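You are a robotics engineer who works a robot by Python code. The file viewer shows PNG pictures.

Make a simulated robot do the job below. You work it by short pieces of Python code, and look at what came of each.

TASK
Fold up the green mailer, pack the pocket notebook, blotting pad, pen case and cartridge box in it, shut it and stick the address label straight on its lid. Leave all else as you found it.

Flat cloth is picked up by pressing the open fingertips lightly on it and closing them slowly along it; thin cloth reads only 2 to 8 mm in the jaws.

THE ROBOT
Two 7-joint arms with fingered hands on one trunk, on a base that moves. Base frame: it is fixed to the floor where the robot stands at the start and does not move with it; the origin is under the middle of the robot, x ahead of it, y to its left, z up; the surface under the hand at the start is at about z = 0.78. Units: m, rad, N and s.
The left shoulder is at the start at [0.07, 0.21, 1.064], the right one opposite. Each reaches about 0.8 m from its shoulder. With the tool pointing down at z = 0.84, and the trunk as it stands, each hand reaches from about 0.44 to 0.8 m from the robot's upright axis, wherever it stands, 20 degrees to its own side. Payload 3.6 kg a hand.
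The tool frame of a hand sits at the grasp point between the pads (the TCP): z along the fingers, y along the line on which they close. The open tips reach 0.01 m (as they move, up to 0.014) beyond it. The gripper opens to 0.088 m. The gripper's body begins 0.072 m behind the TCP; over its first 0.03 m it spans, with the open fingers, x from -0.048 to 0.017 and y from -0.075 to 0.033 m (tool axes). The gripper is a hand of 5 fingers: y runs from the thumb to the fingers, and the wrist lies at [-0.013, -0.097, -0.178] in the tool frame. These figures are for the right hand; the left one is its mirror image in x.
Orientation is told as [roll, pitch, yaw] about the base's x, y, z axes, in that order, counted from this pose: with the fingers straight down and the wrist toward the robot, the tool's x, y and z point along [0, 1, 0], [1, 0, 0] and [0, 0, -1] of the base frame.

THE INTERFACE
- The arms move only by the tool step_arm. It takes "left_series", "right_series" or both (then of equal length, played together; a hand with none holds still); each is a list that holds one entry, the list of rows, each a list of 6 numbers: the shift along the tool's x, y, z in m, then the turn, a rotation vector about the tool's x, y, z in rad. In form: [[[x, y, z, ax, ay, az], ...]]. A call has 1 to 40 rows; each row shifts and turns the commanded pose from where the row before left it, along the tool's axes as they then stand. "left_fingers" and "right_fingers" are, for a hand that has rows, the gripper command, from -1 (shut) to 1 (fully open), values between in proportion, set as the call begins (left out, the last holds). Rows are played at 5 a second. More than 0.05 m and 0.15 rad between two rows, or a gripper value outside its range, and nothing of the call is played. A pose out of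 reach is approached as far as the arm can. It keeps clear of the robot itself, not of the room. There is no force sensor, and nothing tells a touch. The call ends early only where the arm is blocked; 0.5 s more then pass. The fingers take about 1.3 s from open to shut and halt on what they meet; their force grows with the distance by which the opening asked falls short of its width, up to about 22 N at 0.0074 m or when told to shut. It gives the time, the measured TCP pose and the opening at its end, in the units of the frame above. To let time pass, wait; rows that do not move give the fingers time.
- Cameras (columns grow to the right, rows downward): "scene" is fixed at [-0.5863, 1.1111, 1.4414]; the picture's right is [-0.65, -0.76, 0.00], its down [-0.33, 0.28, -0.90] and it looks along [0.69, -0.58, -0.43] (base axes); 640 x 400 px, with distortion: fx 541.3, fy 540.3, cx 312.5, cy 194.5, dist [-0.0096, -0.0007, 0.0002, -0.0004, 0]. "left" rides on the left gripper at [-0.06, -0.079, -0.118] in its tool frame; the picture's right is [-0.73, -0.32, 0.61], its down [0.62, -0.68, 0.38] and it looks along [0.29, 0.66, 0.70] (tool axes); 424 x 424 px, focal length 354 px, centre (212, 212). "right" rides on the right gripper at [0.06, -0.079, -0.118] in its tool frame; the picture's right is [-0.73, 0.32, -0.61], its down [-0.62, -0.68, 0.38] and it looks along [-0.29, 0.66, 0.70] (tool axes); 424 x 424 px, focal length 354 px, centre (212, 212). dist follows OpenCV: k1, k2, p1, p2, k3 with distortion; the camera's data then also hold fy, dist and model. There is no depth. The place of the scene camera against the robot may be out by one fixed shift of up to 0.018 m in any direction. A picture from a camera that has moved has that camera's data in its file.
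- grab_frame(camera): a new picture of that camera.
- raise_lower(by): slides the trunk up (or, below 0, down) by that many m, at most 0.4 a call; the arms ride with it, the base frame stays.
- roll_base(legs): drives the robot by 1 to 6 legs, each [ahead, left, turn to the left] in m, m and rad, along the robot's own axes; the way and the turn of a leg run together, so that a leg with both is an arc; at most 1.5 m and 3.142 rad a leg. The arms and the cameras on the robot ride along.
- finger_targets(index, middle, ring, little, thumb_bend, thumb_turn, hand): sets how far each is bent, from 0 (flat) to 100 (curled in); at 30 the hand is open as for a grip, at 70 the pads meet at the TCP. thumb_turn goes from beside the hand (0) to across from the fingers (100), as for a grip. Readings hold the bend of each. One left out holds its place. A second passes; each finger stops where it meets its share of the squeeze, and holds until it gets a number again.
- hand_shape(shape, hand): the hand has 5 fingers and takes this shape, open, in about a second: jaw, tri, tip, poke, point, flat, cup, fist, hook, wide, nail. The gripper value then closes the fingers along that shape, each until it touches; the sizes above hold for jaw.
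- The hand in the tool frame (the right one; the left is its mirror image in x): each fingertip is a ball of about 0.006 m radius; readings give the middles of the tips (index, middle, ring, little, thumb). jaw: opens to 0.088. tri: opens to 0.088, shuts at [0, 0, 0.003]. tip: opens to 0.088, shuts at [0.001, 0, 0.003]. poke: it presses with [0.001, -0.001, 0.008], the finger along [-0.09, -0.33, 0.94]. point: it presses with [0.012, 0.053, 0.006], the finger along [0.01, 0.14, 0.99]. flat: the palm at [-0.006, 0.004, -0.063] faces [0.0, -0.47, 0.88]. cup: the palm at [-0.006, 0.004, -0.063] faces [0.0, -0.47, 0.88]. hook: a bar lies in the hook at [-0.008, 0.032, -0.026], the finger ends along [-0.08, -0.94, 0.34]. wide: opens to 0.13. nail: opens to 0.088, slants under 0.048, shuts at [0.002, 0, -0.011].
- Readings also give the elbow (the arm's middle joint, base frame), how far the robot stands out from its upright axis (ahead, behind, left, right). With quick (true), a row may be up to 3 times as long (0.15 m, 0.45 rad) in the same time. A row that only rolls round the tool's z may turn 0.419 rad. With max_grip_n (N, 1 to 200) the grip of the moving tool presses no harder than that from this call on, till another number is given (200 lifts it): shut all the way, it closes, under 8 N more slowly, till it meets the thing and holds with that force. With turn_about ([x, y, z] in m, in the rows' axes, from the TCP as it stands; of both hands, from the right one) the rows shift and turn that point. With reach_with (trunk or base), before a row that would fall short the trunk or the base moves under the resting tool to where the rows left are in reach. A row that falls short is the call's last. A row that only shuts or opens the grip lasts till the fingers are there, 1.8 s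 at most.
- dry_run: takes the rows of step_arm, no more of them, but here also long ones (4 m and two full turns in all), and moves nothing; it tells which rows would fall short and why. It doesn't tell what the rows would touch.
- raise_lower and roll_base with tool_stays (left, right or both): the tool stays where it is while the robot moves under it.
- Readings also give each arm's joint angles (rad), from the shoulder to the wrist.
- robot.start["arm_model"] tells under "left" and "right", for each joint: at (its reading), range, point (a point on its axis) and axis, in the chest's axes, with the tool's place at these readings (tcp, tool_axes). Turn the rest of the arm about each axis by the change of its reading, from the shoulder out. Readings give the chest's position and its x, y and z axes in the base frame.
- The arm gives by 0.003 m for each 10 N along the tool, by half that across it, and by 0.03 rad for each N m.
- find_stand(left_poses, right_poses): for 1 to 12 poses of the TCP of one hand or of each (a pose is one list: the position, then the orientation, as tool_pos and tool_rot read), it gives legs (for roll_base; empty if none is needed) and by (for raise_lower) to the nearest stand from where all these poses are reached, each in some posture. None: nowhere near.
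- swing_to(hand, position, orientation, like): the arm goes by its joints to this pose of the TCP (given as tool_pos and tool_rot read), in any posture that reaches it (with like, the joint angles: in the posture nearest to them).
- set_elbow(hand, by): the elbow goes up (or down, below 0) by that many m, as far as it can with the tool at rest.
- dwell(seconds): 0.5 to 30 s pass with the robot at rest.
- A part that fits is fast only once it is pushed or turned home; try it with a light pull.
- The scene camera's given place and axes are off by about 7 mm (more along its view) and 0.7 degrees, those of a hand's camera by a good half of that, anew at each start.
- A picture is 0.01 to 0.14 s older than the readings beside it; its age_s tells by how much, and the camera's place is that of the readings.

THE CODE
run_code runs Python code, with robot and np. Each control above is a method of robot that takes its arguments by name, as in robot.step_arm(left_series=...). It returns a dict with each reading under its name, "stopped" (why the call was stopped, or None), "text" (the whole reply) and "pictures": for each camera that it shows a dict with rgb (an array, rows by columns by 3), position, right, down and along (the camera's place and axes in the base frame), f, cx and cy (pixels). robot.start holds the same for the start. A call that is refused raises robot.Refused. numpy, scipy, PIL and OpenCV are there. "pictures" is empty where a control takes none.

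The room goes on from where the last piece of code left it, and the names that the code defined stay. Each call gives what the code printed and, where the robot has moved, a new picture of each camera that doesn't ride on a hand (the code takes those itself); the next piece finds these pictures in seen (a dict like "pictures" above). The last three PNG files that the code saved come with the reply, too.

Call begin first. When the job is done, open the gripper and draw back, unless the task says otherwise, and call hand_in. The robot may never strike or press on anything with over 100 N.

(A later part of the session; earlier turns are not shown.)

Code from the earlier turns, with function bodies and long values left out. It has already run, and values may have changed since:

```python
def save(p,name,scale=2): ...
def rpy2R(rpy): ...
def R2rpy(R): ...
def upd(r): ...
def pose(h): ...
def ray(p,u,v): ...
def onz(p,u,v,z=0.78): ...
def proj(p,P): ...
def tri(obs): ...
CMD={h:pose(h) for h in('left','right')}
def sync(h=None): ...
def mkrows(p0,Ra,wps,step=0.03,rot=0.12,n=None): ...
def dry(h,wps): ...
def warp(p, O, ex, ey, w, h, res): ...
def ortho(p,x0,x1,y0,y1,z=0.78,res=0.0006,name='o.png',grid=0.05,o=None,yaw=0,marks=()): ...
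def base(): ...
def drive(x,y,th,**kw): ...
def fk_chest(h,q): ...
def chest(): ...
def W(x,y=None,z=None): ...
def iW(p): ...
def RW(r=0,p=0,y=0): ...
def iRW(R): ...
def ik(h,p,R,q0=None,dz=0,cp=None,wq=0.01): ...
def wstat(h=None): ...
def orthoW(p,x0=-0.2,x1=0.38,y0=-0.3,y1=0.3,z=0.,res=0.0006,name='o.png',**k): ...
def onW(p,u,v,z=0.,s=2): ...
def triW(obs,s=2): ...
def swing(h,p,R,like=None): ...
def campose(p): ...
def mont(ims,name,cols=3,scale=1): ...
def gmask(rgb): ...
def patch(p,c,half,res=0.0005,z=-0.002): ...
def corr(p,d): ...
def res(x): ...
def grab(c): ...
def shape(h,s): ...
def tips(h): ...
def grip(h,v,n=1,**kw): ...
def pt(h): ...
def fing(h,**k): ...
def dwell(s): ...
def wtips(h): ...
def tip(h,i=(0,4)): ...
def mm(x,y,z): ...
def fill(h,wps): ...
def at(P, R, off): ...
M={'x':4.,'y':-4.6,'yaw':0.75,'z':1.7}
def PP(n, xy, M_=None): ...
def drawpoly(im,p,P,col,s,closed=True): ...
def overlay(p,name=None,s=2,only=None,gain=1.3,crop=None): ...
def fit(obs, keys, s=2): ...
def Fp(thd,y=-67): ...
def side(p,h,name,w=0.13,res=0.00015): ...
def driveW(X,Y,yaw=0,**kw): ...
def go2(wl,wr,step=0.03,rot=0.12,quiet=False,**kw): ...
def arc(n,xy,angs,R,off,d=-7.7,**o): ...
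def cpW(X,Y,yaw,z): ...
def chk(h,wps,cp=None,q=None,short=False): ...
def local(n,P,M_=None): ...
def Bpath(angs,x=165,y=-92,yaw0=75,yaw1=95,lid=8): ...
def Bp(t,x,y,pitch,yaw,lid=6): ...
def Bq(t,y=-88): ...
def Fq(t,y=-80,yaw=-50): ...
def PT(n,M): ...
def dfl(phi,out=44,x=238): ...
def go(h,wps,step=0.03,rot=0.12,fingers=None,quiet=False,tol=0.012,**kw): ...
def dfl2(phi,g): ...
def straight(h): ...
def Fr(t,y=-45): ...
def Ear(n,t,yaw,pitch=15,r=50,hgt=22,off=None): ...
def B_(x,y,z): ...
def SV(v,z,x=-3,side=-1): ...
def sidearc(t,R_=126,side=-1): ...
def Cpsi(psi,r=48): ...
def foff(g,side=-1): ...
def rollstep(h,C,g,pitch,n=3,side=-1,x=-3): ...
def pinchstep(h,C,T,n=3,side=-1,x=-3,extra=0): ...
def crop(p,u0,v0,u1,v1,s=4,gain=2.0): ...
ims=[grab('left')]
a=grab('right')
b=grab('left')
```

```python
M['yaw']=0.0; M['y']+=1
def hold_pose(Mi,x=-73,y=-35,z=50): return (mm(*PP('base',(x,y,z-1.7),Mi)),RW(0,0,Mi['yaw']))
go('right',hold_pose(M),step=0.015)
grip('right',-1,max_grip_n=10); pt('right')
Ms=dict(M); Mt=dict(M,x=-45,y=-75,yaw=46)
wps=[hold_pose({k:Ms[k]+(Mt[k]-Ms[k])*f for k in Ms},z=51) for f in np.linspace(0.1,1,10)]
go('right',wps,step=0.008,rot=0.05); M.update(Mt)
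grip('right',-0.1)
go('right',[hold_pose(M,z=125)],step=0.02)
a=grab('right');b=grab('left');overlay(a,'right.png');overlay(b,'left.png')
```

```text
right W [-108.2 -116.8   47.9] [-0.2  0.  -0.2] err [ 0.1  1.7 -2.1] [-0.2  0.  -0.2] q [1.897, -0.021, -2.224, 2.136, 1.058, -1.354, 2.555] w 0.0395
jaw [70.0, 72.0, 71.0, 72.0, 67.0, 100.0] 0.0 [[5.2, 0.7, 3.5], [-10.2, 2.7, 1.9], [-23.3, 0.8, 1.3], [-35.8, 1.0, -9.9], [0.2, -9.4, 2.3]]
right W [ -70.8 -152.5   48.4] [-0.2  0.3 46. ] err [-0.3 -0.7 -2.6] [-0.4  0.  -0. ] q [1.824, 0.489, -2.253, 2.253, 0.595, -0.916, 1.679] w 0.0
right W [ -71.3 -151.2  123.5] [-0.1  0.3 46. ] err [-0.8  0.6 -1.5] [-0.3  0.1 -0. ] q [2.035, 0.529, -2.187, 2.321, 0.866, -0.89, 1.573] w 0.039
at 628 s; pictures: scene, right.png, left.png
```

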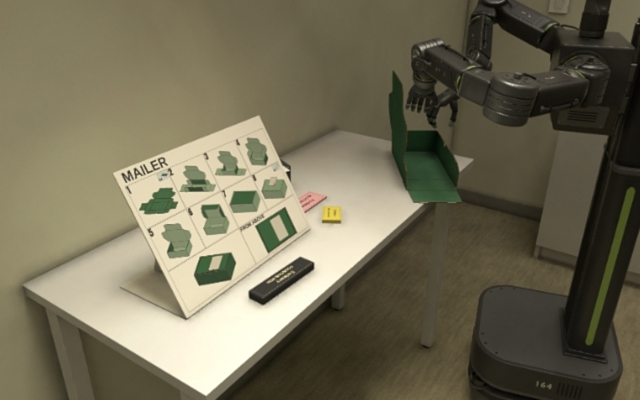

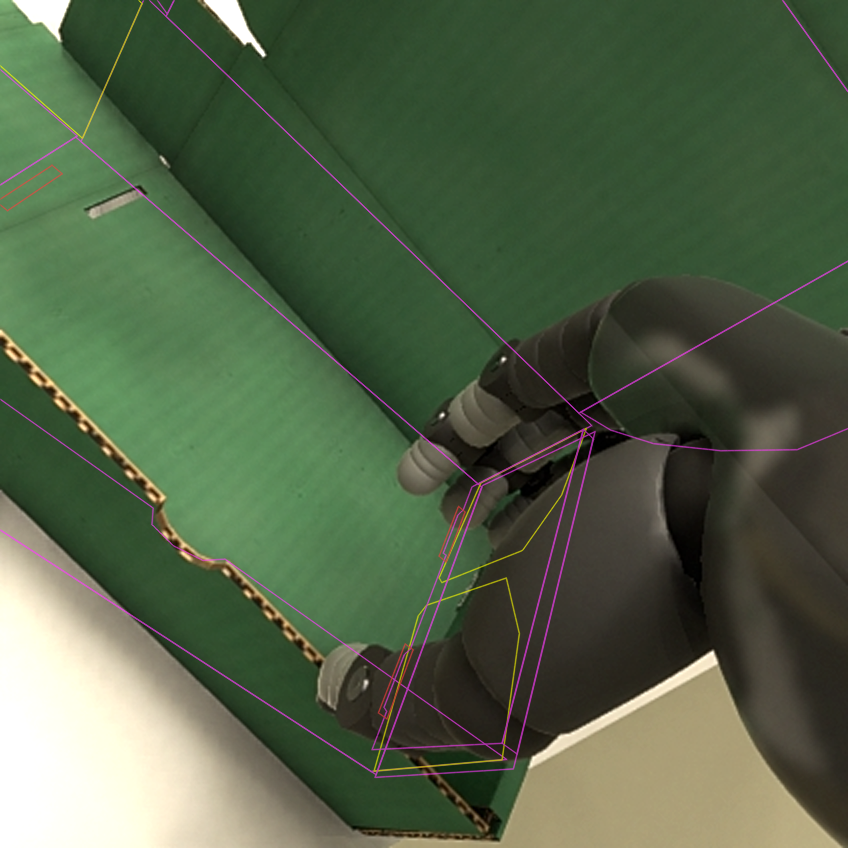

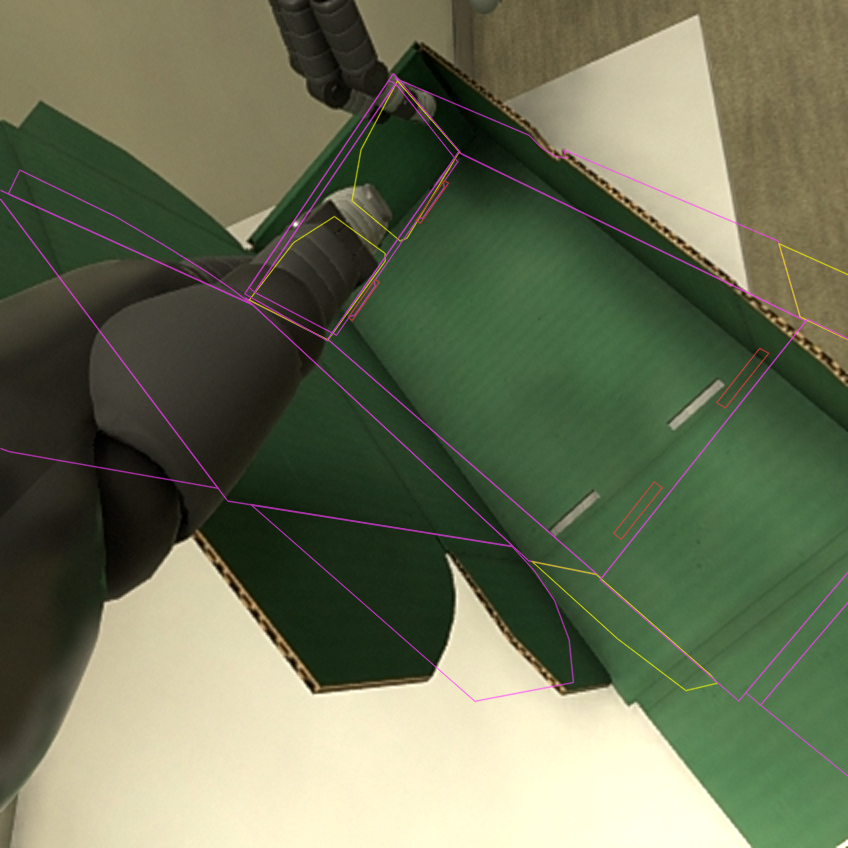

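```python
fit([(a,'base',(37.5,111.7),116,203),(a,'F',(-144,11),163,497),(b,'base',(37.5,111.7),575,513),(b,'base',(-37.5,111.7),696,405),(b,'oL',(73,191),631,706),(b,'eBL',(127.5,182),564,690),(b,'dL',(255,171),316,690),(b,'F',(-144,-115.5),420,46),(a,'F',(-144,-115.5),490,833),(a,'B',(145,115.5),248,44)],['x','y','yaw','F','B','lid'])
print([np.round(B_(*p)) for p in [(-66,268,0),(66,268,0),(-15,248,0),(36,248,0),(-72,118,0),(-72,-118,0)]])
```

```text
{'x': -35.3, 'y': -85.2, 'yaw': 35.4, 'F': 90.8, 'B': 87.2, 'lid': -0.4} res [-1.3  1.5  0.2  2.2 -0.2  0.  -0.1 -0.3 -2.2 -0.7 -0.6  1.7  0.1  0.1
 -1.1  0.1 -2.1 -1.8 -1.6  0.8]
[array([-244.,   95.,    0.]), array([-137.,  172.,    0.]), array([-191.,  108.,    0.]), array([-150.,  138.,    0.]), array([-162.,  -31.,    0.]), array([ -26., -223.,    0.])]
at 628 s; pictures: none, as the robot has not moved
```

```python
def RB(r=0,p=0,y=0): return RW(r,p,y+M['yaw'])
oiL=np.array([-10,81,-20]); omL=foff(1,1)
def EarL(n,t,yaw,pitch=10,r=50,hgt=22):
    sx=-1 if n[1]=='F' else 1
    return at(PP(n,(sx*(72+hgt),115.5+r,-7.7),{**M,n:t}),RB(0,pitch,-yaw),oiL)
wl=[at(B_(-100,170,60),RB(0,10,-60),oiL),EarL('eFL',-15,60),EarL('eFL',90,80),at(B_(88,198,24),RB(0,10,-78),oiL),EarL('eBL',0,80),EarL('eBL',130,88),at(B_(-22,300,-30),RB(0,-25,-90),omL),at(B_(-22,248,-30),RB(0,-25,-90),omL),at(SV(0,125,-22,1),RB(0,-25,-90),omL),at(SV(14,30,-22,1),RB(0,5,-90),foff(-0.85,1))]
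for bx,by,yw,z in [(-480,100,-10,320),(-470,130,-15,330)]:
    P=B_(bx,by,0); print(P,M['yaw']+yw); cp=cpW(P[0],P[1],M['yaw']+yw,z); chk('left',wl,cp); chk('right',[(mm(*B_(-6,-42,6)),RB(0,0,80))],cp)
```

```text
[-484.4907 -281.7419    0.    ] 25.404948911105926
[-287.   39.   54.] [ -0.  10. -25.] [ 1.15  1.43 -1.47  2.51  1.17 -0.98  0.27] 0.003 0.014 m0.00 el [-580.  235.  294.] wr [-336.   81.  245.]
[-276.   37.   18.] [ -0.  10. -25.] [ 0.94  1.35 -1.38  2.46  1.01 -0.95  0.31] 0.000 0.000 m0.05 el [-567.  235.  270.] wr [-329.   76.  210.]
[-177.   68.   17.] [  0.  10. -45.] [ 1.26  1.08 -1.57  2.01  1.47 -0.94 -0.33] 0.000 0.000 m0.48 el [-476.  238.  270.] wr [-214.  123.  209.]
[-133.  191.   18.] [  0.  10. -43.] [ 1.32  1.02 -1.57  1.53  1.79 -1.   -0.8 ] 0.000 0.000 m0.41 el [-457.  236.  276.] wr [-172.  244.  210.]
[-118.  162.   18.] [  0.  10. -45.] [ 1.33  0.97 -1.58  1.55  1.76 -0.99 -0.75] 0.000 0.000 m0.42 el [-440.  232.  274.] wr [-155.  216.  210.]
[-105.   77.   20.] [  0.  10. -53.] [ 1.37  0.86 -1.64  1.69  1.69 -0.97 -0.62] 0.000 0.000 m0.45 el [-407.  222.  275.] wr [-134.  136.  212.]
[-269.  190.  -71.] [  0. -25. -55.] [ 0.18  1.12 -0.57  1.35  2.37 -1.2  -1.87] 0.000 0.000 m0.21 el [-581.  201.  180.] wr [-353.  330.   49.]
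[-239.  147.  -71.] [  0. -25. -55.] [ 0.17  1.05 -0.55  1.47  2.25 -1.1  -1.74] 0.000 0.000 m0.31 el [-576.  193.  163.] wr [-323.  287.   49.]
[-163.   41.   84.] [  0. -25. -55.] [ 0.54  1.11 -0.7   1.97  2.03 -0.89 -1.04] 0.000 0.000 m0.52 el [-538.  218.  200.] wr [-248.  181.  204.]
[-127.   -9.   33.] [  0.   5. -55.] [ 1.32  0.85 -1.6   1.94  1.53 -0.9  -0.36] 0.000 0.000 m0.51 el [-407.  220.  266.] wr [-164.   64.  219.]
[ -16. -123.    6.] [  0.   0. 115.] [ 1.38  0.64 -1.73  1.59  1.88 -0.8  -0.83] 0.000 0.000 m0.61 el [ -31. -478.  265.] wr [  37. -205.  184.]
[-493.7204 -251.4961    0.    ] 20.404948911105926
[-287.   39.   54.] [ -0.  10. -25.] [ 1.26  1.43 -1.66  2.51  1.12 -0.94  0.37] 0.015 0.069 m0.00 el [-542.  272.  307.] wr [-319.   95.  241.]
[-276.   37.   18.] [ -0.  10. -25.] [ 0.91  1.37 -1.44  2.51  0.86 -0.95  0.49] 0.002 0.009 m0.00 el [-536.  270.  279.] wr [-326.   78.  209.]
[-177.   68.   17.] [  0.  10. -45.] [ 1.17  1.14 -1.53  2.1   1.35 -0.92 -0.19] 0.000 0.000 m0.42 el [-460.  267.  272.] wr [-214.  123.  209.]
[-133.  191.   18.] [  0.  10. -43.] [ 1.22  1.13 -1.49  1.66  1.7  -0.96 -0.68] 0.000 0.000 m0.45 el [-455.  268.  280.] wr [-172.  244.  210.]
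[-118.  162.   18.] [  0.  10. -45.] [ 1.25  1.06 -1.53  1.67  1.67 -0.95 -0.63] 0.000 0.000 m0.46 el [-435.  264.  278.] wr [-155.  216.  210.]
[-105.   77.   20.] [  0.  10. -53.] [ 1.31  0.93 -1.6   1.78  1.59 -0.94 -0.49] 0.000 0.000 m0.47 el [-395.  252.  277.] wr [-134.  136.  212.]
[-269.  190.  -71.] [  0. -25. -55.] [-0.11  1.15 -0.37  1.47  2.4  -1.08 -1.89] 0.000 0.000 m0.33 el [-587.  231.  195.] wr [-353.  330.   49.]
[-239.  147.  -71.] [  0. -25. -55.] [-0.1   1.03 -0.3   1.58  2.19 -1.04 -1.71] 0.000 0.000 m0.38 el [-582.  214.  164.] wr [-323.  287.   49.]
[-163.   41.   84.] [  0. -25. -55.] [ 0.31  1.13 -0.53  2.07  1.93 -0.82 -0.96] 0.000 0.000 m0.44 el [-533.  246.  203.] wr [-248.  181.  204.]
[-127.   -9.   33.] [  0.   5. -55.] [ 1.27  0.89 -1.57  2.01  1.41 -0.89 -0.22] 0.000 0.000 m0.50 el [-387.  246.  267.] wr [-164.   64.  219.]
[ -16. -123.    6.] [  0.   0. 115.] [ 1.39  0.58 -1.77  1.52  1.97 -0.81 -0.97] 0.000 0.000 m0.60 el [ -55. -467.  275.] wr [  37. -205.  184.]
at 628 s; pictures: none, as the robot has not moved
```

```python
driveW(-490,-288,25.4,tool_stays='both'); sync()
grip('right',1,max_grip_n=200); dwell(0.3)
go('right',[(mm(*B_(-10,-42,130)),RB(0,0,45)),(mm(*B_(-8,-40,110)),RB(0,0,80)),(mm(*B_(-6,-40,22)),RB(0,0,80))],step=0.02)
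go('right',(mm(*B_(-6,-40,7)),None),step=0.005); tip('right',range(5))
go('left',(mm(*B_(-70,240,150)),RB(0,10,-65)),step=0.03)
oiL=straight('left')
go('left',[at(B_(-98,170,90),RB(0,10,-68),oiL),EarL('eFL',-18,68,hgt=28)],step=0.02)
a=grab('right');b=grab('left');overlay(a,'right.png');overlay(b,'left.png')
```

```text
base [ 0.029 -0.484  0.707] None
robot W [-485. -291.] 25.783100780887043
Traceback (most recent call last):
  File "code87", line 3, in <module>
    grip('right',1,max_grip_n=200); dwell(0.3)
                                    ~~~~~^^^^^
  File "code16", line 2, in dwell
    def dwell(s): return upd(robot.dwell(seconds=s))
                             ~~~~~~~~~~~^^^^^^^^^^^
Refused: 0.3 is not a number from 0.5 to 30
at 636 s; pictures: scene
```

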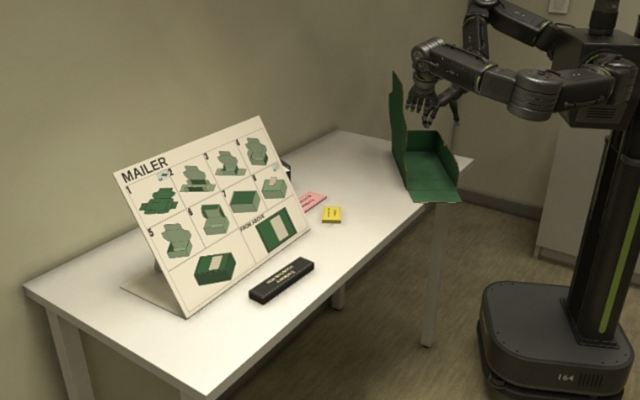

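```python
print(local('base',iW(pose('left')[0])*1000))
go('left',[(mm(*B_(-10,180,200)),None),(mm(*B_(-60,240,150)),RB(0,10,-70))],step=0.03)
go('right',[(mm(*B_(-30,-42,130)),RB(0,0,45)),(mm(*B_(-8,-40,110)),RB(0,0,80)),(mm(*B_(-6,-40,22)),RB(0,0,80))],step=0.02)
go('right',(mm(*B_(-6,-40,7)),None),step=0.005); tip('right',range(5))
oiL=straight('left')
go('left',[at(B_(-98,170,90),RB(0,10,-68),oiL),EarL('eFL',-18,68,hgt=28)],step=0.02)
a=grab('right');b=grab('left');overlay(a,'right.png');overlay(b,'left.png')
```

```text
[ 34.4278 172.7137 198.3   ]
left W [-223.7   76.7  151.6] [  0.    9.9 -34.4] err [-0.4  1.   1.6] [-0.  -0.1  0.2] q [1.676, 1.295, -1.669, 2.251, 1.641, -1.086, -0.106] w 0.0003
right W [ -19.1 -120.5   24.2] [ -0.2  -0.1 115.2] err [-2.   0.7  2.2] [ 0.1 -0.1 -0.2] q [1.522, 0.595, -1.936, 1.585, 2.047, -0.677, -0.888] w 0.0828
right W [ -17.8 -119.9   12.1] [ -0.4  -0.5 115.1] err [-0.7  1.3  5.1] [ 0.6 -0.1 -0.3] q [1.487, 0.592, -1.927, 1.564, 2.042, -0.667, -0.913] w 0.0827
right tips W [[-42.8, -77.4, 10.0], [-30.1, -70.9, 10.2], [-18.0, -65.5, 12.5], [-5.8, -61.1, 29.1], [3.4, -165.3, 10.5]]
fingers [5.0, 100.0, 100.0, 100.0, 98.0, 87.0] 0.0361 [[-8.8, 76.0, -14.9], [8.0, -5.8, -48.6], [21.0, -7.3, -51.9], [31.8, -7.7, -56.0], [-14.9, 26.9, -22.8]]
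left W [-268.2   41.7   29. ] [  0.1  10.1 -32.6] err [-2.4  1.5  0.5] [ 0.2  0.1 -0. ] q [1.389, 1.318, -1.85, 2.372, 1.14, -0.827, 0.126] w 0.0422
at 649 s; pictures: scene, right.png, left.png
```

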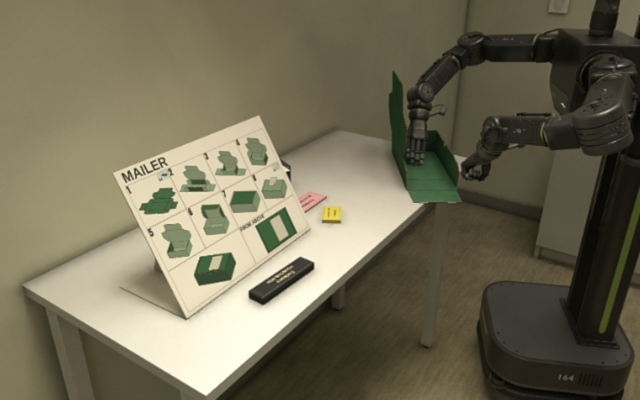

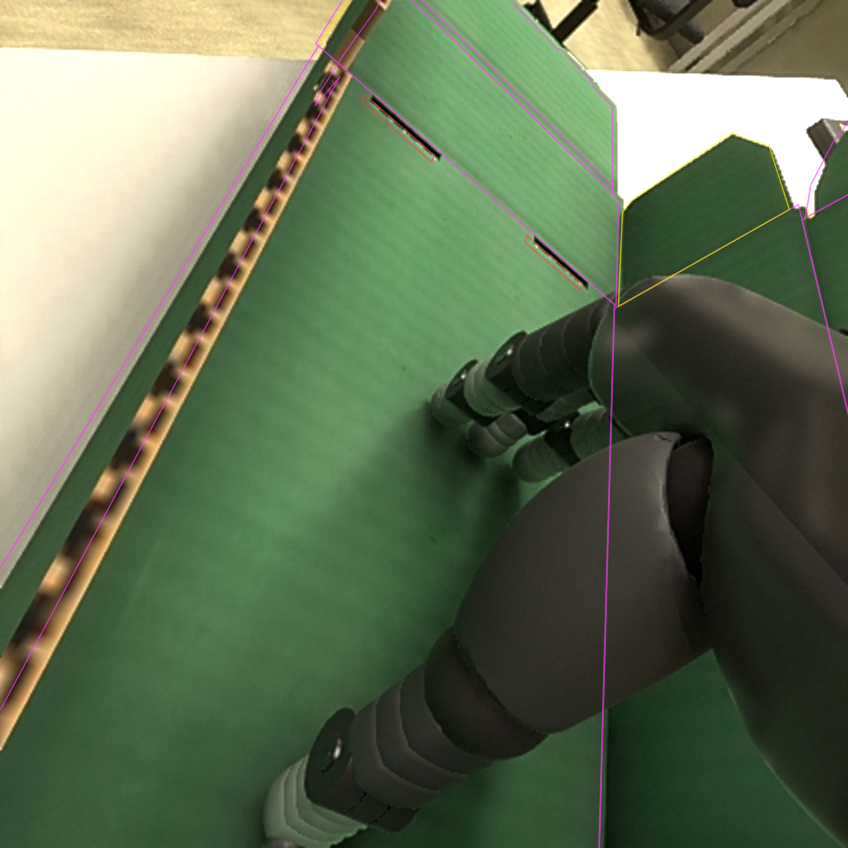

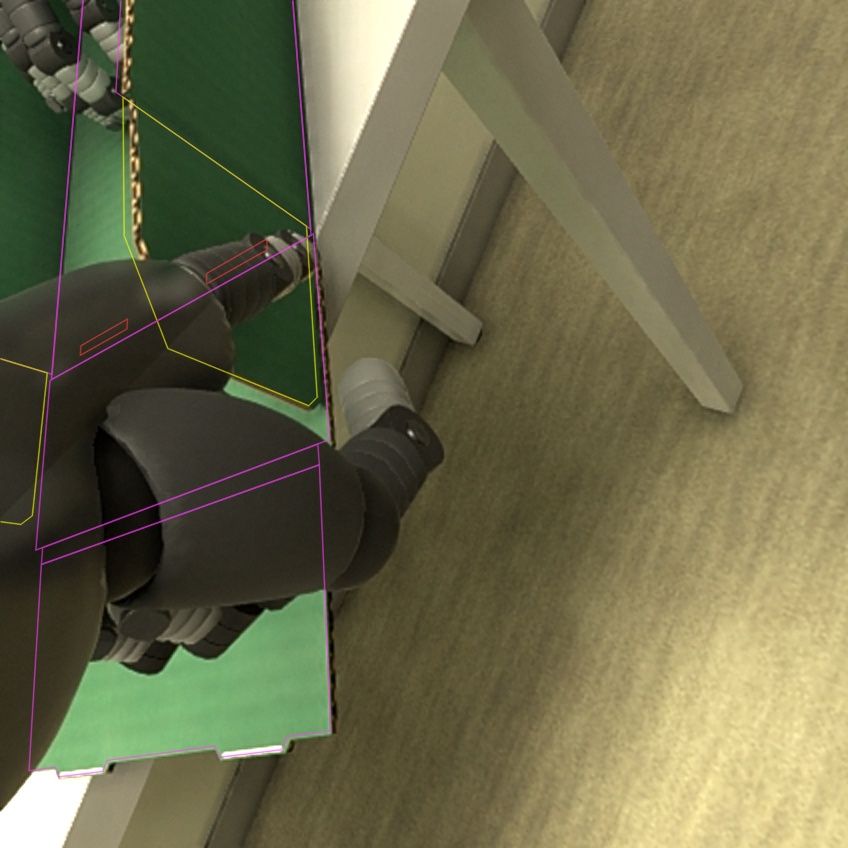

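```python
oiL=tips('left')[0]*1000; print(oiL)
go('left',[EarL('eFL',t,np.interp(t,[0,90,136],[68,80,88]),hgt=np.interp(t,[0,80,136],[28,28,20])) for t in list(range(-10,131,10))+[136]],step=0.006)
M['eFL']=136; i0=overlay(grab('right'),s=1.5)
go('left',[EarL('eFL',105,84,hgt=20),EarL('eFL',80,80,hgt=20),at(B_(0,190,35),RB(0,10,-80),oiL)],step=0.012,quiet=True)
M['eFL']=94; i1=overlay(grab('right'),s=1.5)
go('left',[at(B_(55,202,30),RB(0,10,-78),oiL),at(B_(90,200,28),RB(0,10,-80),oiL),EarL('eBL',-9,82,r=54,hgt=28)],step=0.015)
go('left',[EarL('eBL',t,np.interp(t,[0,90],[82,88]),r=np.interp(t,[0,60],[54,50]),hgt=np.interp(t,[0,80,136],[28,28,20])) for t in list(range(0,131,10))+[136]],step=0.006)
M['eBL']=136; i2=overlay(grab('right'),s=1.5)
go('left',[EarL('eBL',110,88,hgt=19),EarL('eBL',80,85,hgt=19),at(B_(10,200,50),RB(0,10,-80),oiL),at(B_(-10,200,110),RB(0,10,-75),oiL)],step=0.012,quiet=True)
M['eBL']=94
a=grab('right');b=grab('left')
mont([i0,i1,i2],'m.png',cols=3); overlay(a,'right.png');overlay(b,'left.png')
```

```text
[ -9.5  83.3 -23. ]
left W [-155.5   40.6   14. ] [  0.3  10.  -52.7] err [-0.6  0.7  1. ] [ 0.2 -0.3 -0.1] q [1.414, 0.93, -1.817, 1.909, 1.552, -0.813, -0.449] w 0.0403
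left W [-112.4  173.1   22.2] [  0.1   9.7 -47. ] err [-0.6  0.8  1.5] [-0.1 -0.3 -0.5] q [1.414, 0.916, -1.738, 1.431, 1.901, -0.939, -0.915] w 0.0406
left W [-104.5   77.9   15.3] [  0.1  10.2 -52.9] err [-2.   0.8 -0.1] [ 0.2  0.1 -0.4] q [1.438, 0.824, -1.791, 1.637, 1.756, -0.871, -0.677] w 0.0381
at 672 s; pictures: scene, m.png, right.png, left.png
```

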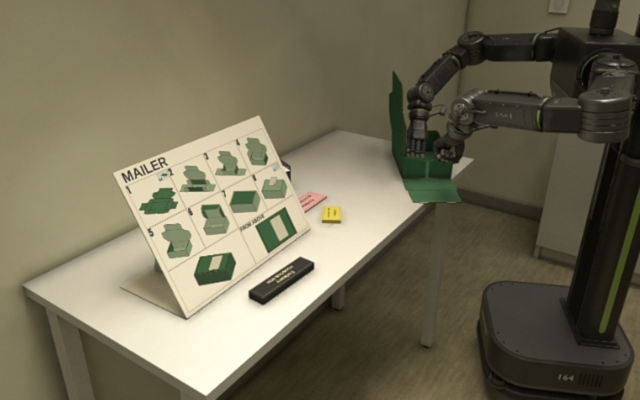

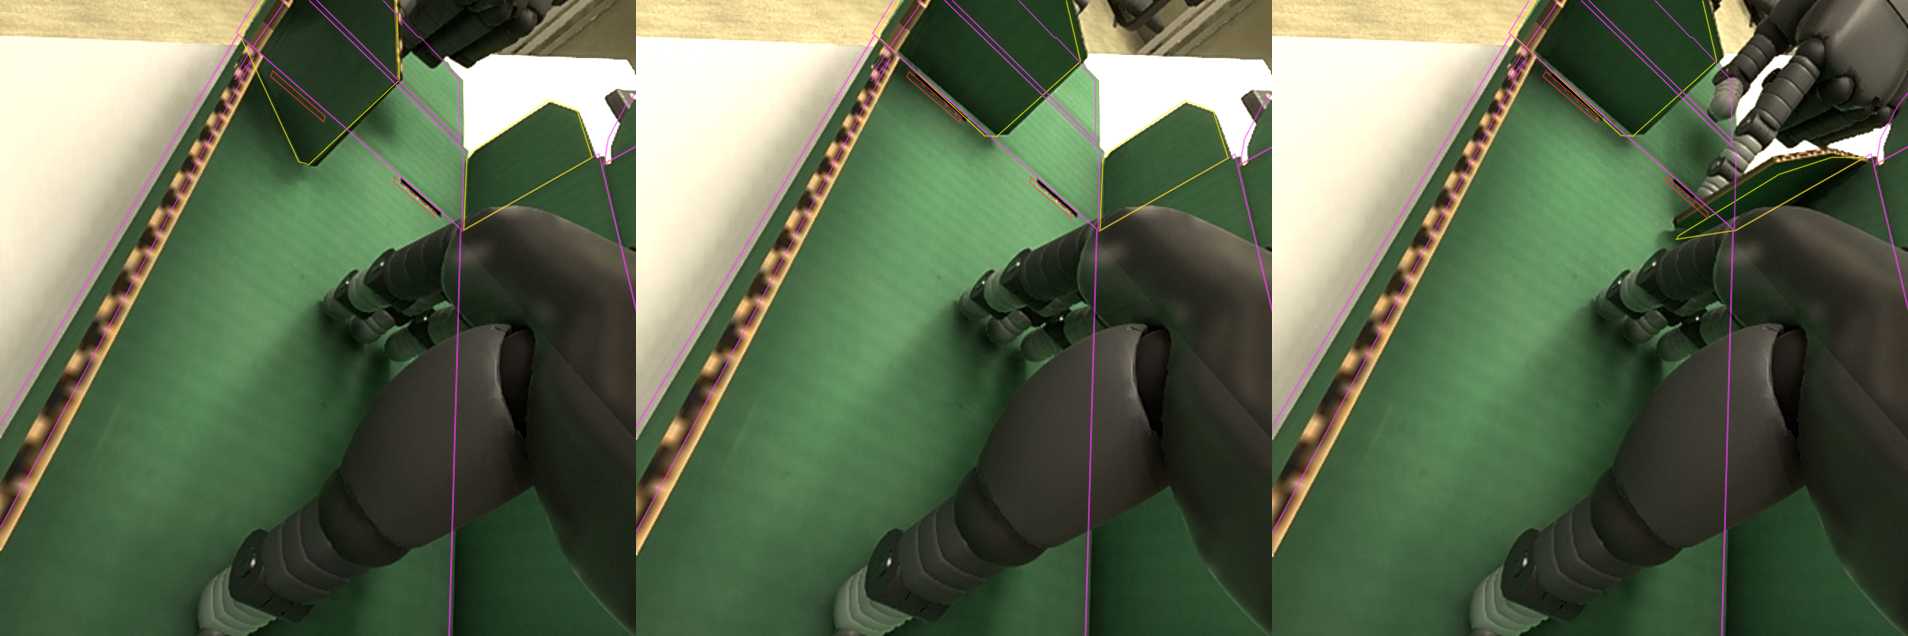

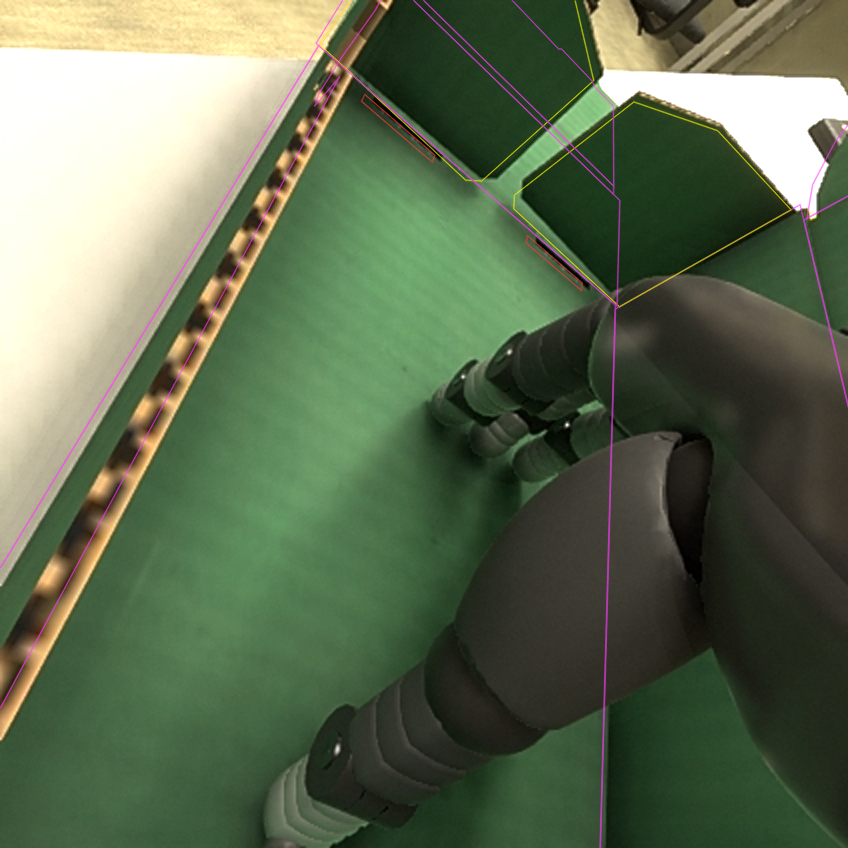

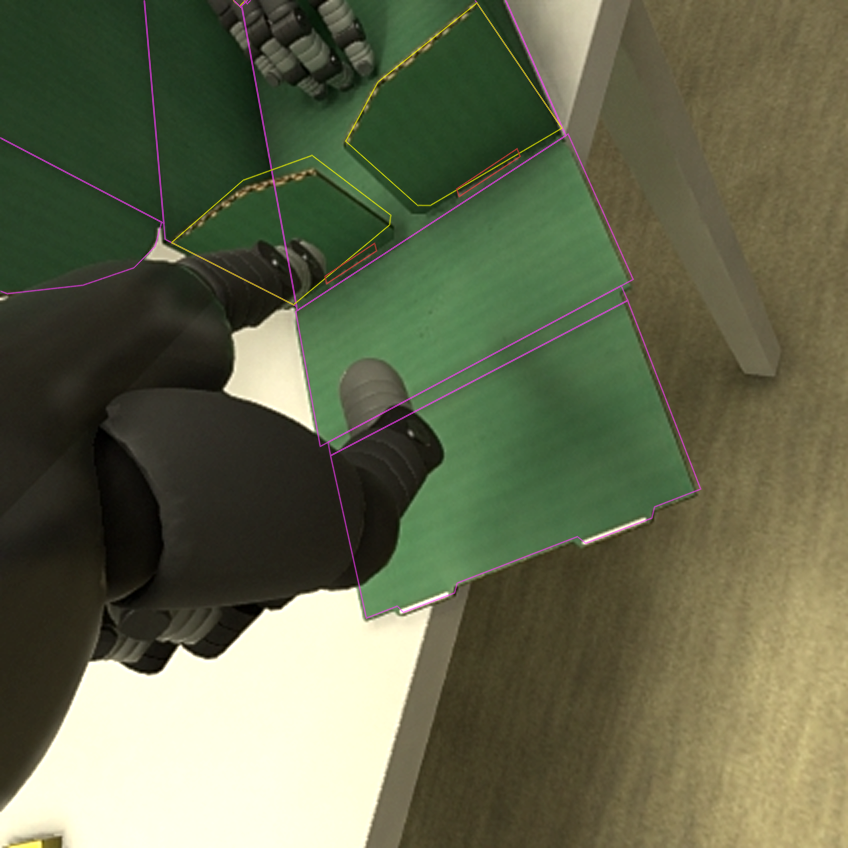

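```python
go('left',[at(B_(15,165,40),RB(0,10,-85),oiL),EarL('eBL',72,85,hgt=28)],step=0.02,quiet=True)
go('left',[EarL('eBL',t,88,hgt=np.interp(t,[80,144],[28,19])) for t in (85,100,110,120,130,138,144)],step=0.007,quiet=True)
go('left',[EarL('eBL',110,88,hgt=18),EarL('eBL',80,85,hgt=18),at(B_(10,200,50),RB(0,10,-80),oiL),at(B_(-20,250,110),RB(0,0,-80),oiL)],step=0.014,quiet=True)
shape('left','wide'); dwell(1); pt('left')
omL=tips('left')[:3].mean(0)*1000; Rs=RB(0,-25,-90); XL=-26
go('left',[at(B_(XL,310,90),RB(0,-15,-85),omL),at(B_(XL,305,-32),Rs,omL)],step=0.03)
go('left',[at(B_(XL,249,-32),Rs,omL)],step=0.01); tip('left',range(5))
def sidearc(t,R_=126,side=-1,x=-3): 
    t=np.radians(t); return SV(-R_*np.cos(t)-7.7*np.sin(t),1.7+R_*np.sin(t)-7.7*np.cos(t),x,side)
go('left',[at(sidearc(t,side=1,x=XL),Rs,omL) for t in range(-5,51,5)],step=0.008)
M.update(oL=44,sL=10,iL=10)
a=grab('right');b=grab('left');overlay(a,'right.png');overlay(b,'left.png')
```

```text
wide [13.0, 15.0, 12.0, 0.0, 0.0, 100.0] 0.1299 [[-4.9, 69.5, -12.3], [9.3, 70.9, -10.7], [23.1, 71.8, -14.0], [37.7, 65.5, -31.7], [0.4, -70.7, -13.4]]
left W [-274.   191.3  -71.2] [  0.  -24.8 -55.1] err [0.8 0.3 1.9] [ 0.2  0.1 -0.5] q [0.859, 1.203, -1.618, 1.248, 2.88, -1.084, -2.215] w 0.1299
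left W [-242.7  145.   -71.2] [  0.  -24.8 -55.1] err [-0.4 -0.5  1.9] [ 0.2  0.1 -0.5] q [0.735, 1.176, -1.415, 1.393, 2.733, -0.948, -2.066] w 0.1299
left tips W [[-213.6, 94.7, -30.9], [-200.8, 101.2, -31.7], [-189.8, 109.6, -28.4], [-185.4, 128.7, -14.9], [-282.4, 202.4, -88.7]]
left W [-216.4  110.5   53.3] [  0.  -24.8 -55.1] err [0.4 1.1 1.1] [ 0.2  0.1 -0.5] q [0.792, 1.335, -1.197, 1.791, 2.517, -0.867, -1.614] w 0.1297
at 693 s; pictures: scene, right.png, left.png
```

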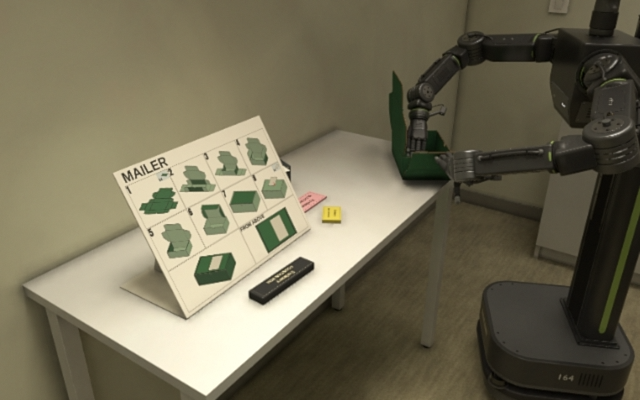

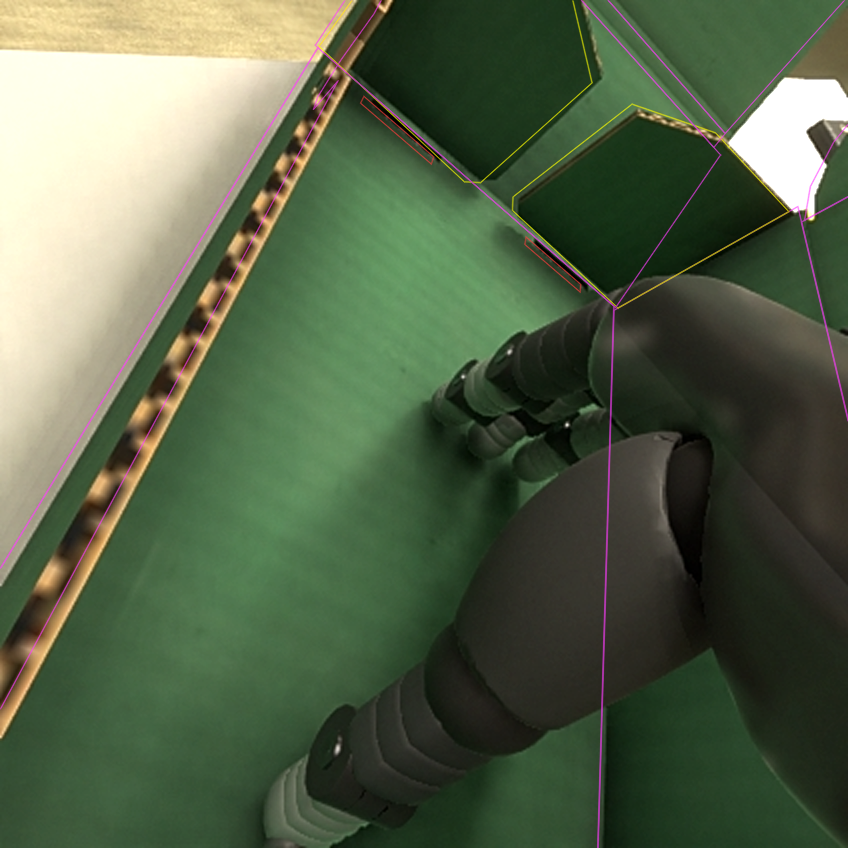

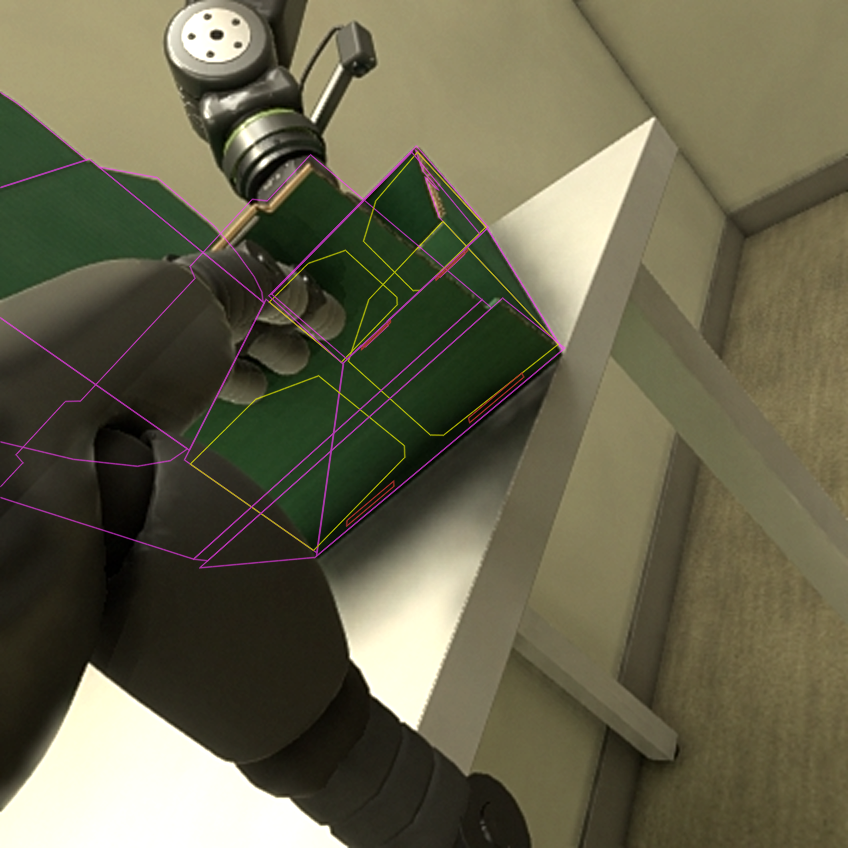

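```python
go('left',[at(sidearc(t,side=1,x=XL),Rs,omL) for t in range(55,96,5)],step=0.008)
M.update(oL=84,sL=10,iL=10)
ims=[overlay(grab('right'),s=1.5),overlay(grab('left'),s=1.5)]
for psi,g,r_ in ((15,0.85,50),(25,0.7,50),(35,0.55,49),(45,0.4,48),(55,0.25,48),(65,0.12,48),(75,0.0,48)):
    XL+=1; rollstep('left',Cpsi(psi,r_),g,-25 if psi<50 else -24,side=1,x=XL)
for psi,T in ((85,(-9,58)),(95,(-8,57)),(105,(-7.5,56)),(115,(-7.5,55)),(125,(-7.5,53))):
    pinchstep('left',Cpsi(psi),T,side=1,x=XL)
M.update(oL=90,sL=63,iL=62)
ims+=[overlay(grab('right'),s=1.5),overlay(grab('left'),s=1.5)]
mont(ims,'m.png',cols=2)
```

```text
left W [-165.7   37.4   88.4] [  0.1 -25.  -55.1] err [-1.2  1.4  1.6] [ 0.1 -0.1 -0.5] q [0.916, 1.197, -1.215, 1.943, 2.26, -0.719, -1.229] w 0.1298
g0.85 fingers v,z [  9.6 124. ] want [ 12. 125.] thumb [-105.2   68.5] None 2.4
g0.70 fingers v,z [ 19.7 121.8] want [ 20.7 123.3] thumb [-91.1  71.4] None 1.3
g0.55 fingers v,z [ 28.  119.1] want [ 28.3 119.3] thumb [-73.   72.1] None 1.1
g0.40 fingers v,z [ 35.8 114.8] want [ 35.  114.1] thumb [-57.8  71.9] None 2.1
g0.25 fingers v,z [ 41.5 110.5] want [ 41.4 108.5] thumb [-43.6  72. ] None 2.3
g0.12 fingers v,z [ 47.  104.2] want [ 46.7 102. ] thumb [-31.6  69.7] None 3.3
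g0.00 fingers v,z [50.1 96.9] want [50.9 94.6] thumb [-19.8  64. ] None 1.9
g-0.14 fingers v,z [55.2 88.4] want [53.6 86.6] thumb [-9.4 59.5] None 1.6
g-0.18 fingers v,z [54.2 80.1] want [55.  78.2] thumb [-8.3 58.3] None 2.1
g-0.23 fingers v,z [54.1 69.3] want [54.9 69.7] thumb [-9.3 54.7] None 1.5
g-0.27 fingers v,z [49.1 61.8] want [53.3 61.4] thumb [-6.5 55. ] None 1.5
g-0.32 fingers v,z [49.2 53.9] want [50.2 53.5] thumb [-6.5 52.6] None 1.1
at 711 s; pictures: scene, m.png
```

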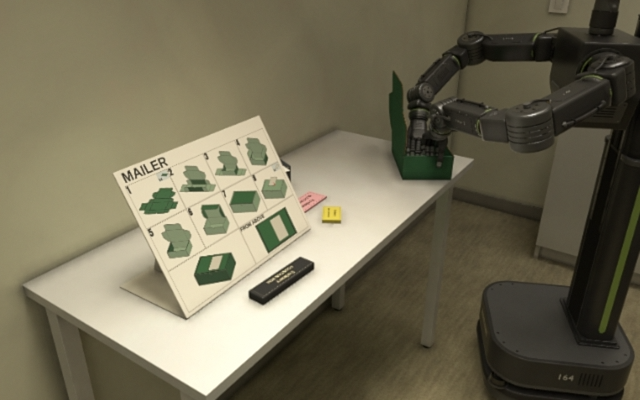

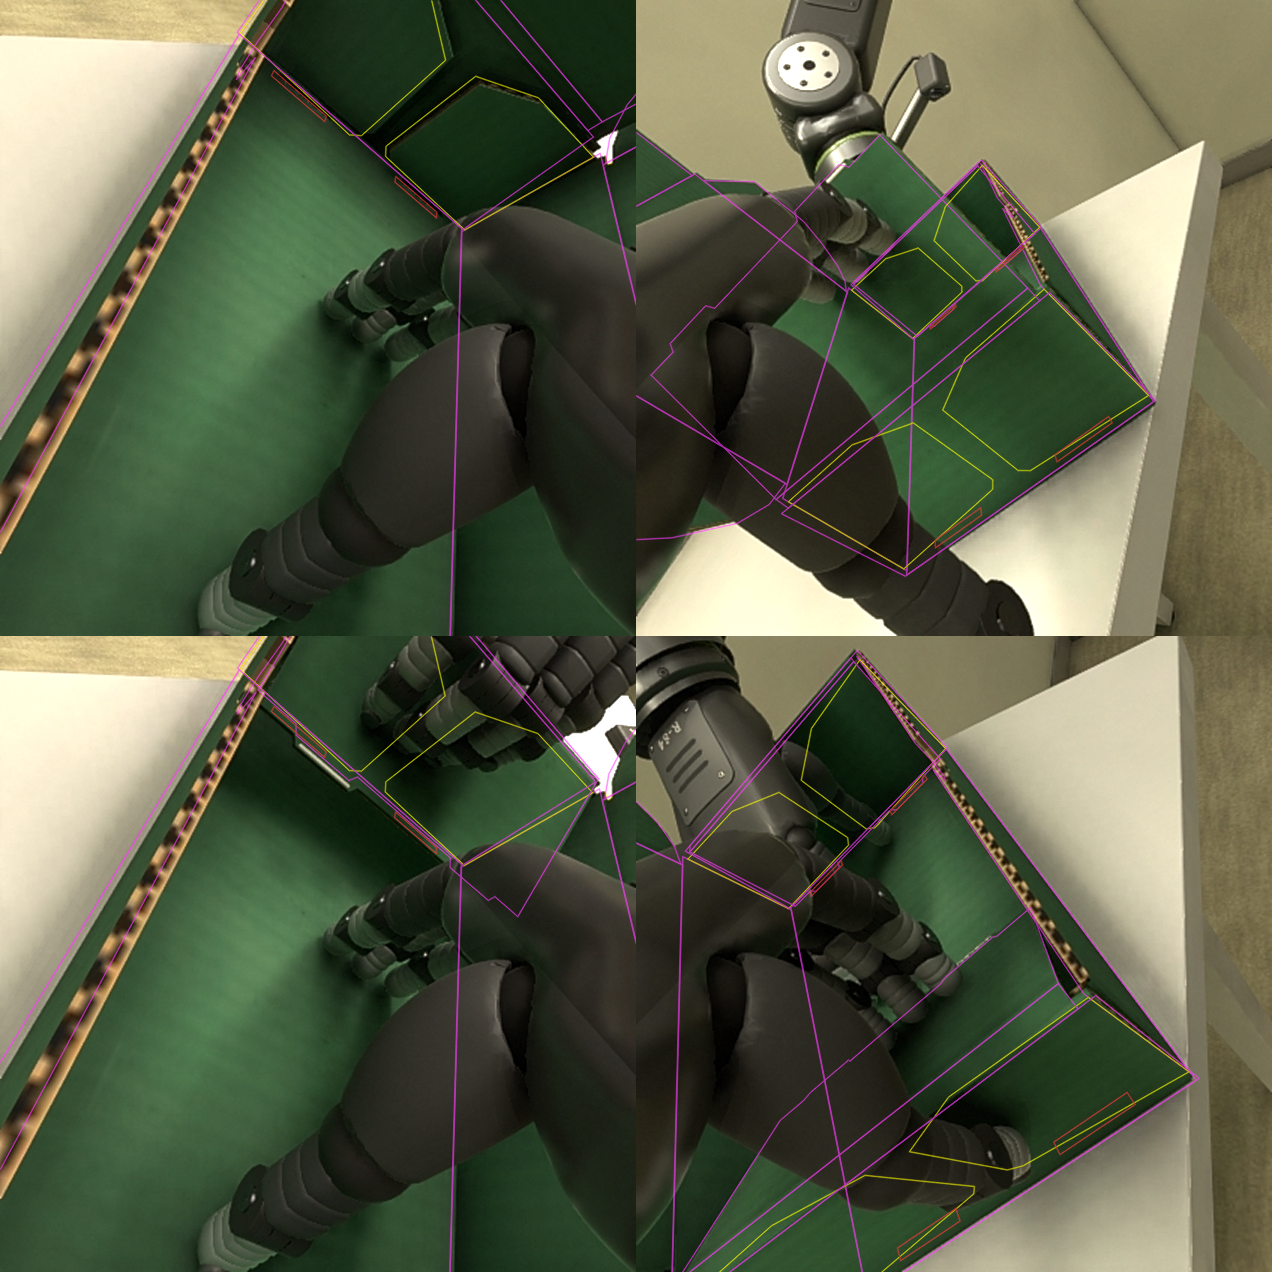

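```python
ims=[]
for C,T in ((Cpsi(137),(-7.5,50)),(Cpsi(148),(-7.5,45)),((31.6,35),(-7.5,42)),((25,35),(-7.5,40)),((19,36),(-7.5,39)),((14,37),(-7.5,39))):
    pinchstep('left',C,T,side=1,x=XL); ims.append(grab('right'))
M.update(oL=90,sL=90,iL=90)
mont([crop(p,150,0,330,170,3) for p in ims],'m.png',cols=3); pt('left'); wstat('left')
```

```text
g-0.40 fingers v,z [40.4 46.1] want [44.9 44.8] thumb [-6.7 50.1] None 1.9
g-0.50 fingers v,z [35.7 39.7] want [38.5 38.1] thumb [-6.5 46. ] None 2.2
g-0.59 fingers v,z [29.9 37.5] want [31.6 35. ] thumb [-3.6 44.5] None 3.5
g-0.69 fingers v,z [26.1 37.5] want [25 35] thumb [-3.3 41.1] None 2.5
g-0.79 fingers v,z [23.7 38.1] want [19 36] thumb [-5.5 40.8] None 2.7
g-0.85 fingers v,z [18.2 39.1] want [14 37] thumb [-8.7 41.1] None 1.8
wide [62.0, 62.0, 63.0, 67.0, 63.0, 100.0] 0.0162 [[-3.8, 14.7, 2.4], [10.4, 14.9, 2.4], [22.9, 13.5, 0.1], [35.1, 11.1, -10.1], [-0.1, -12.4, 2.2]]
left W [-124.7   -8.7   42.1] [ -0.1   5.3 -55.4] err [-0.2 -1.   1.6] [-0.   0.1 -0.8] q [1.319, 0.834, -1.618, 1.899, 1.55, -0.887, -0.419] w 0.0162
at 719 s; pictures: scene, m.png
```

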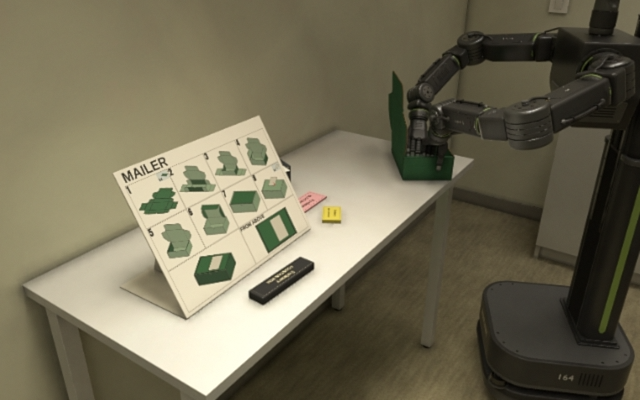

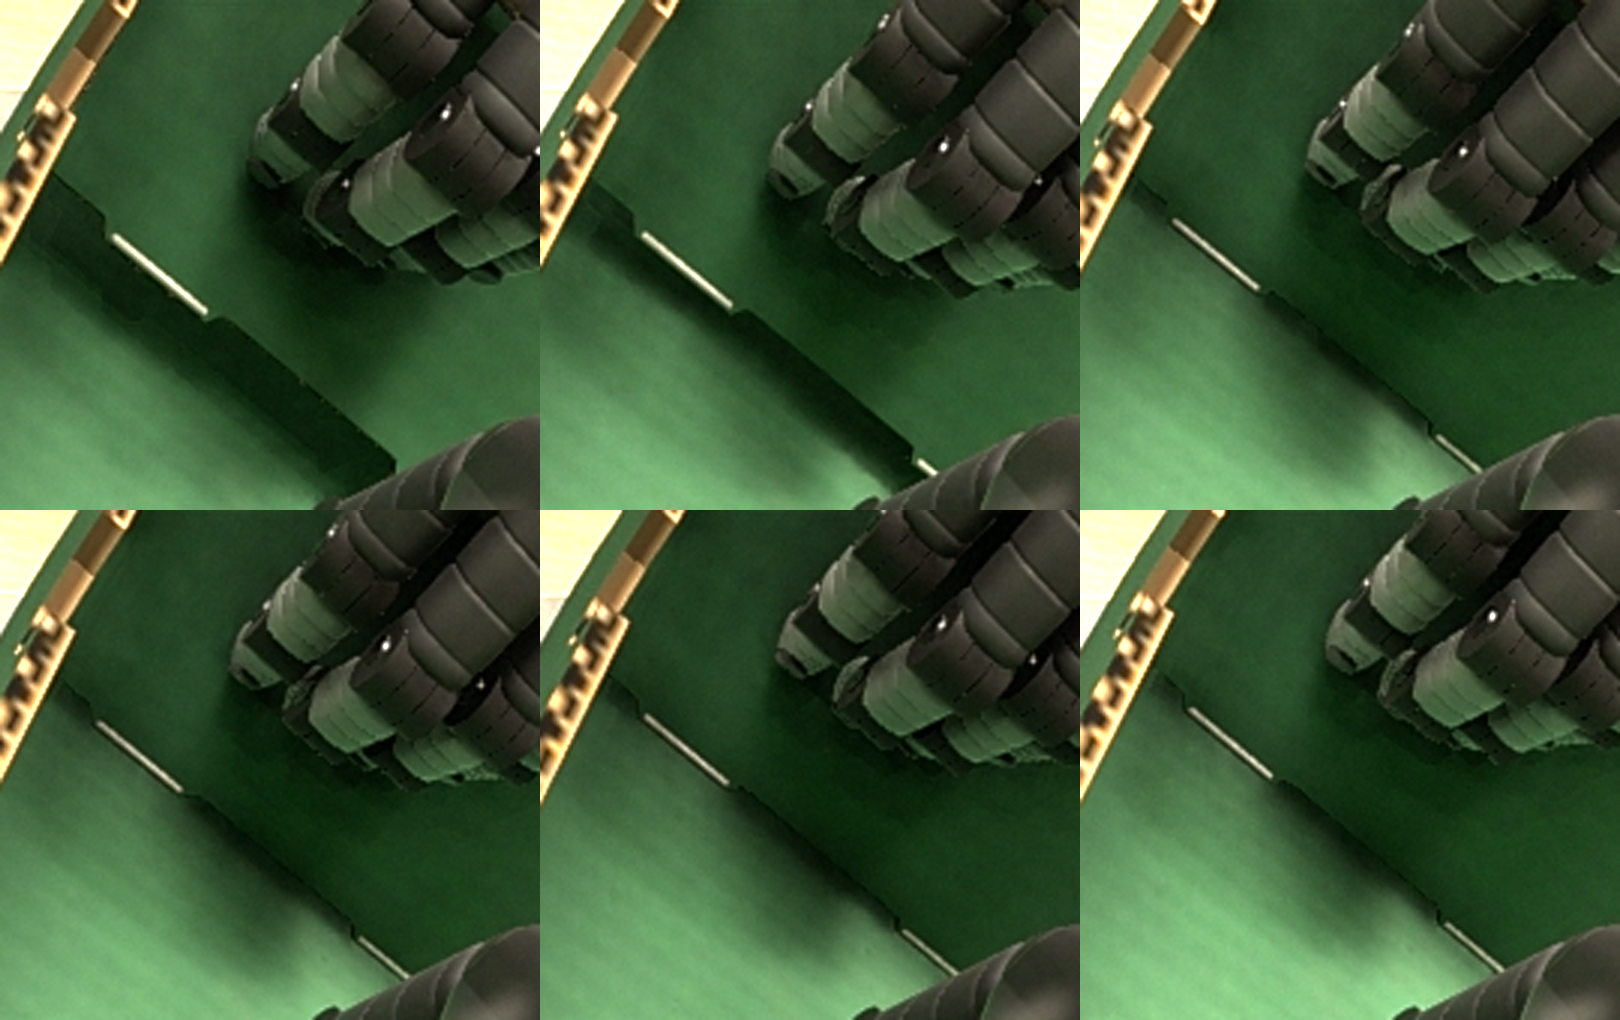

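```python
ims=[]
for dz in (0.003,0.003):
    go('left',(CMD['left'][0]+[0,0,dz],None),step=0.002); pt('left'); ims.append(grab('right'))
grip('left',-1,max_grip_n=15); pt('left'); ims.append(grab('right'))
mont([crop(p,150,0,330,170,3) for p in ims],'m.png',cols=3)
```

```text
left W [-125.2   -7.9   43.7] [  0.1   5.4 -55.3] err [-0.7 -0.2  0.2] [ 0.1  0.  -0.7] q [1.321, 0.836, -1.618, 1.904, 1.546, -0.888, -0.414] w 0.0158
wide [62.0, 63.0, 63.0, 67.0, 64.0, 100.0] 0.0158 [[-3.8, 14.7, 2.4], [10.4, 14.9, 2.4], [22.9, 13.5, 0.1], [35.1, 11.1, -10.1], [0.5, -11.3, 1.5]]
left W [-125.3   -8.1   45.7] [ -0.1   5.3 -55.2] err [-0.8 -0.4 -0.8] [-0.   0.1 -0.6] q [1.325, 0.838, -1.614, 1.908, 1.548, -0.894, -0.407] w 0.013
wide [63.0, 64.0, 65.0, 68.0, 64.0, 100.0] 0.013 [[-5.0, 13.2, 4.2], [8.5, 12.4, 3.2], [23.0, 13.6, 0.6], [35.6, 10.3, -10.4], [0.5, -11.3, 1.5]]
wide [63.0, 64.0, 65.0, 69.0, 64.0, 100.0] 0.0138 [[-5.0, 13.0, 2.9], [8.5, 12.7, 2.6], [22.5, 12.5, -1.7], [36.1, 10.1, -9.1], [-0.8, -12.5, 2.2]]
at 721 s; pictures: scene, m.png
```

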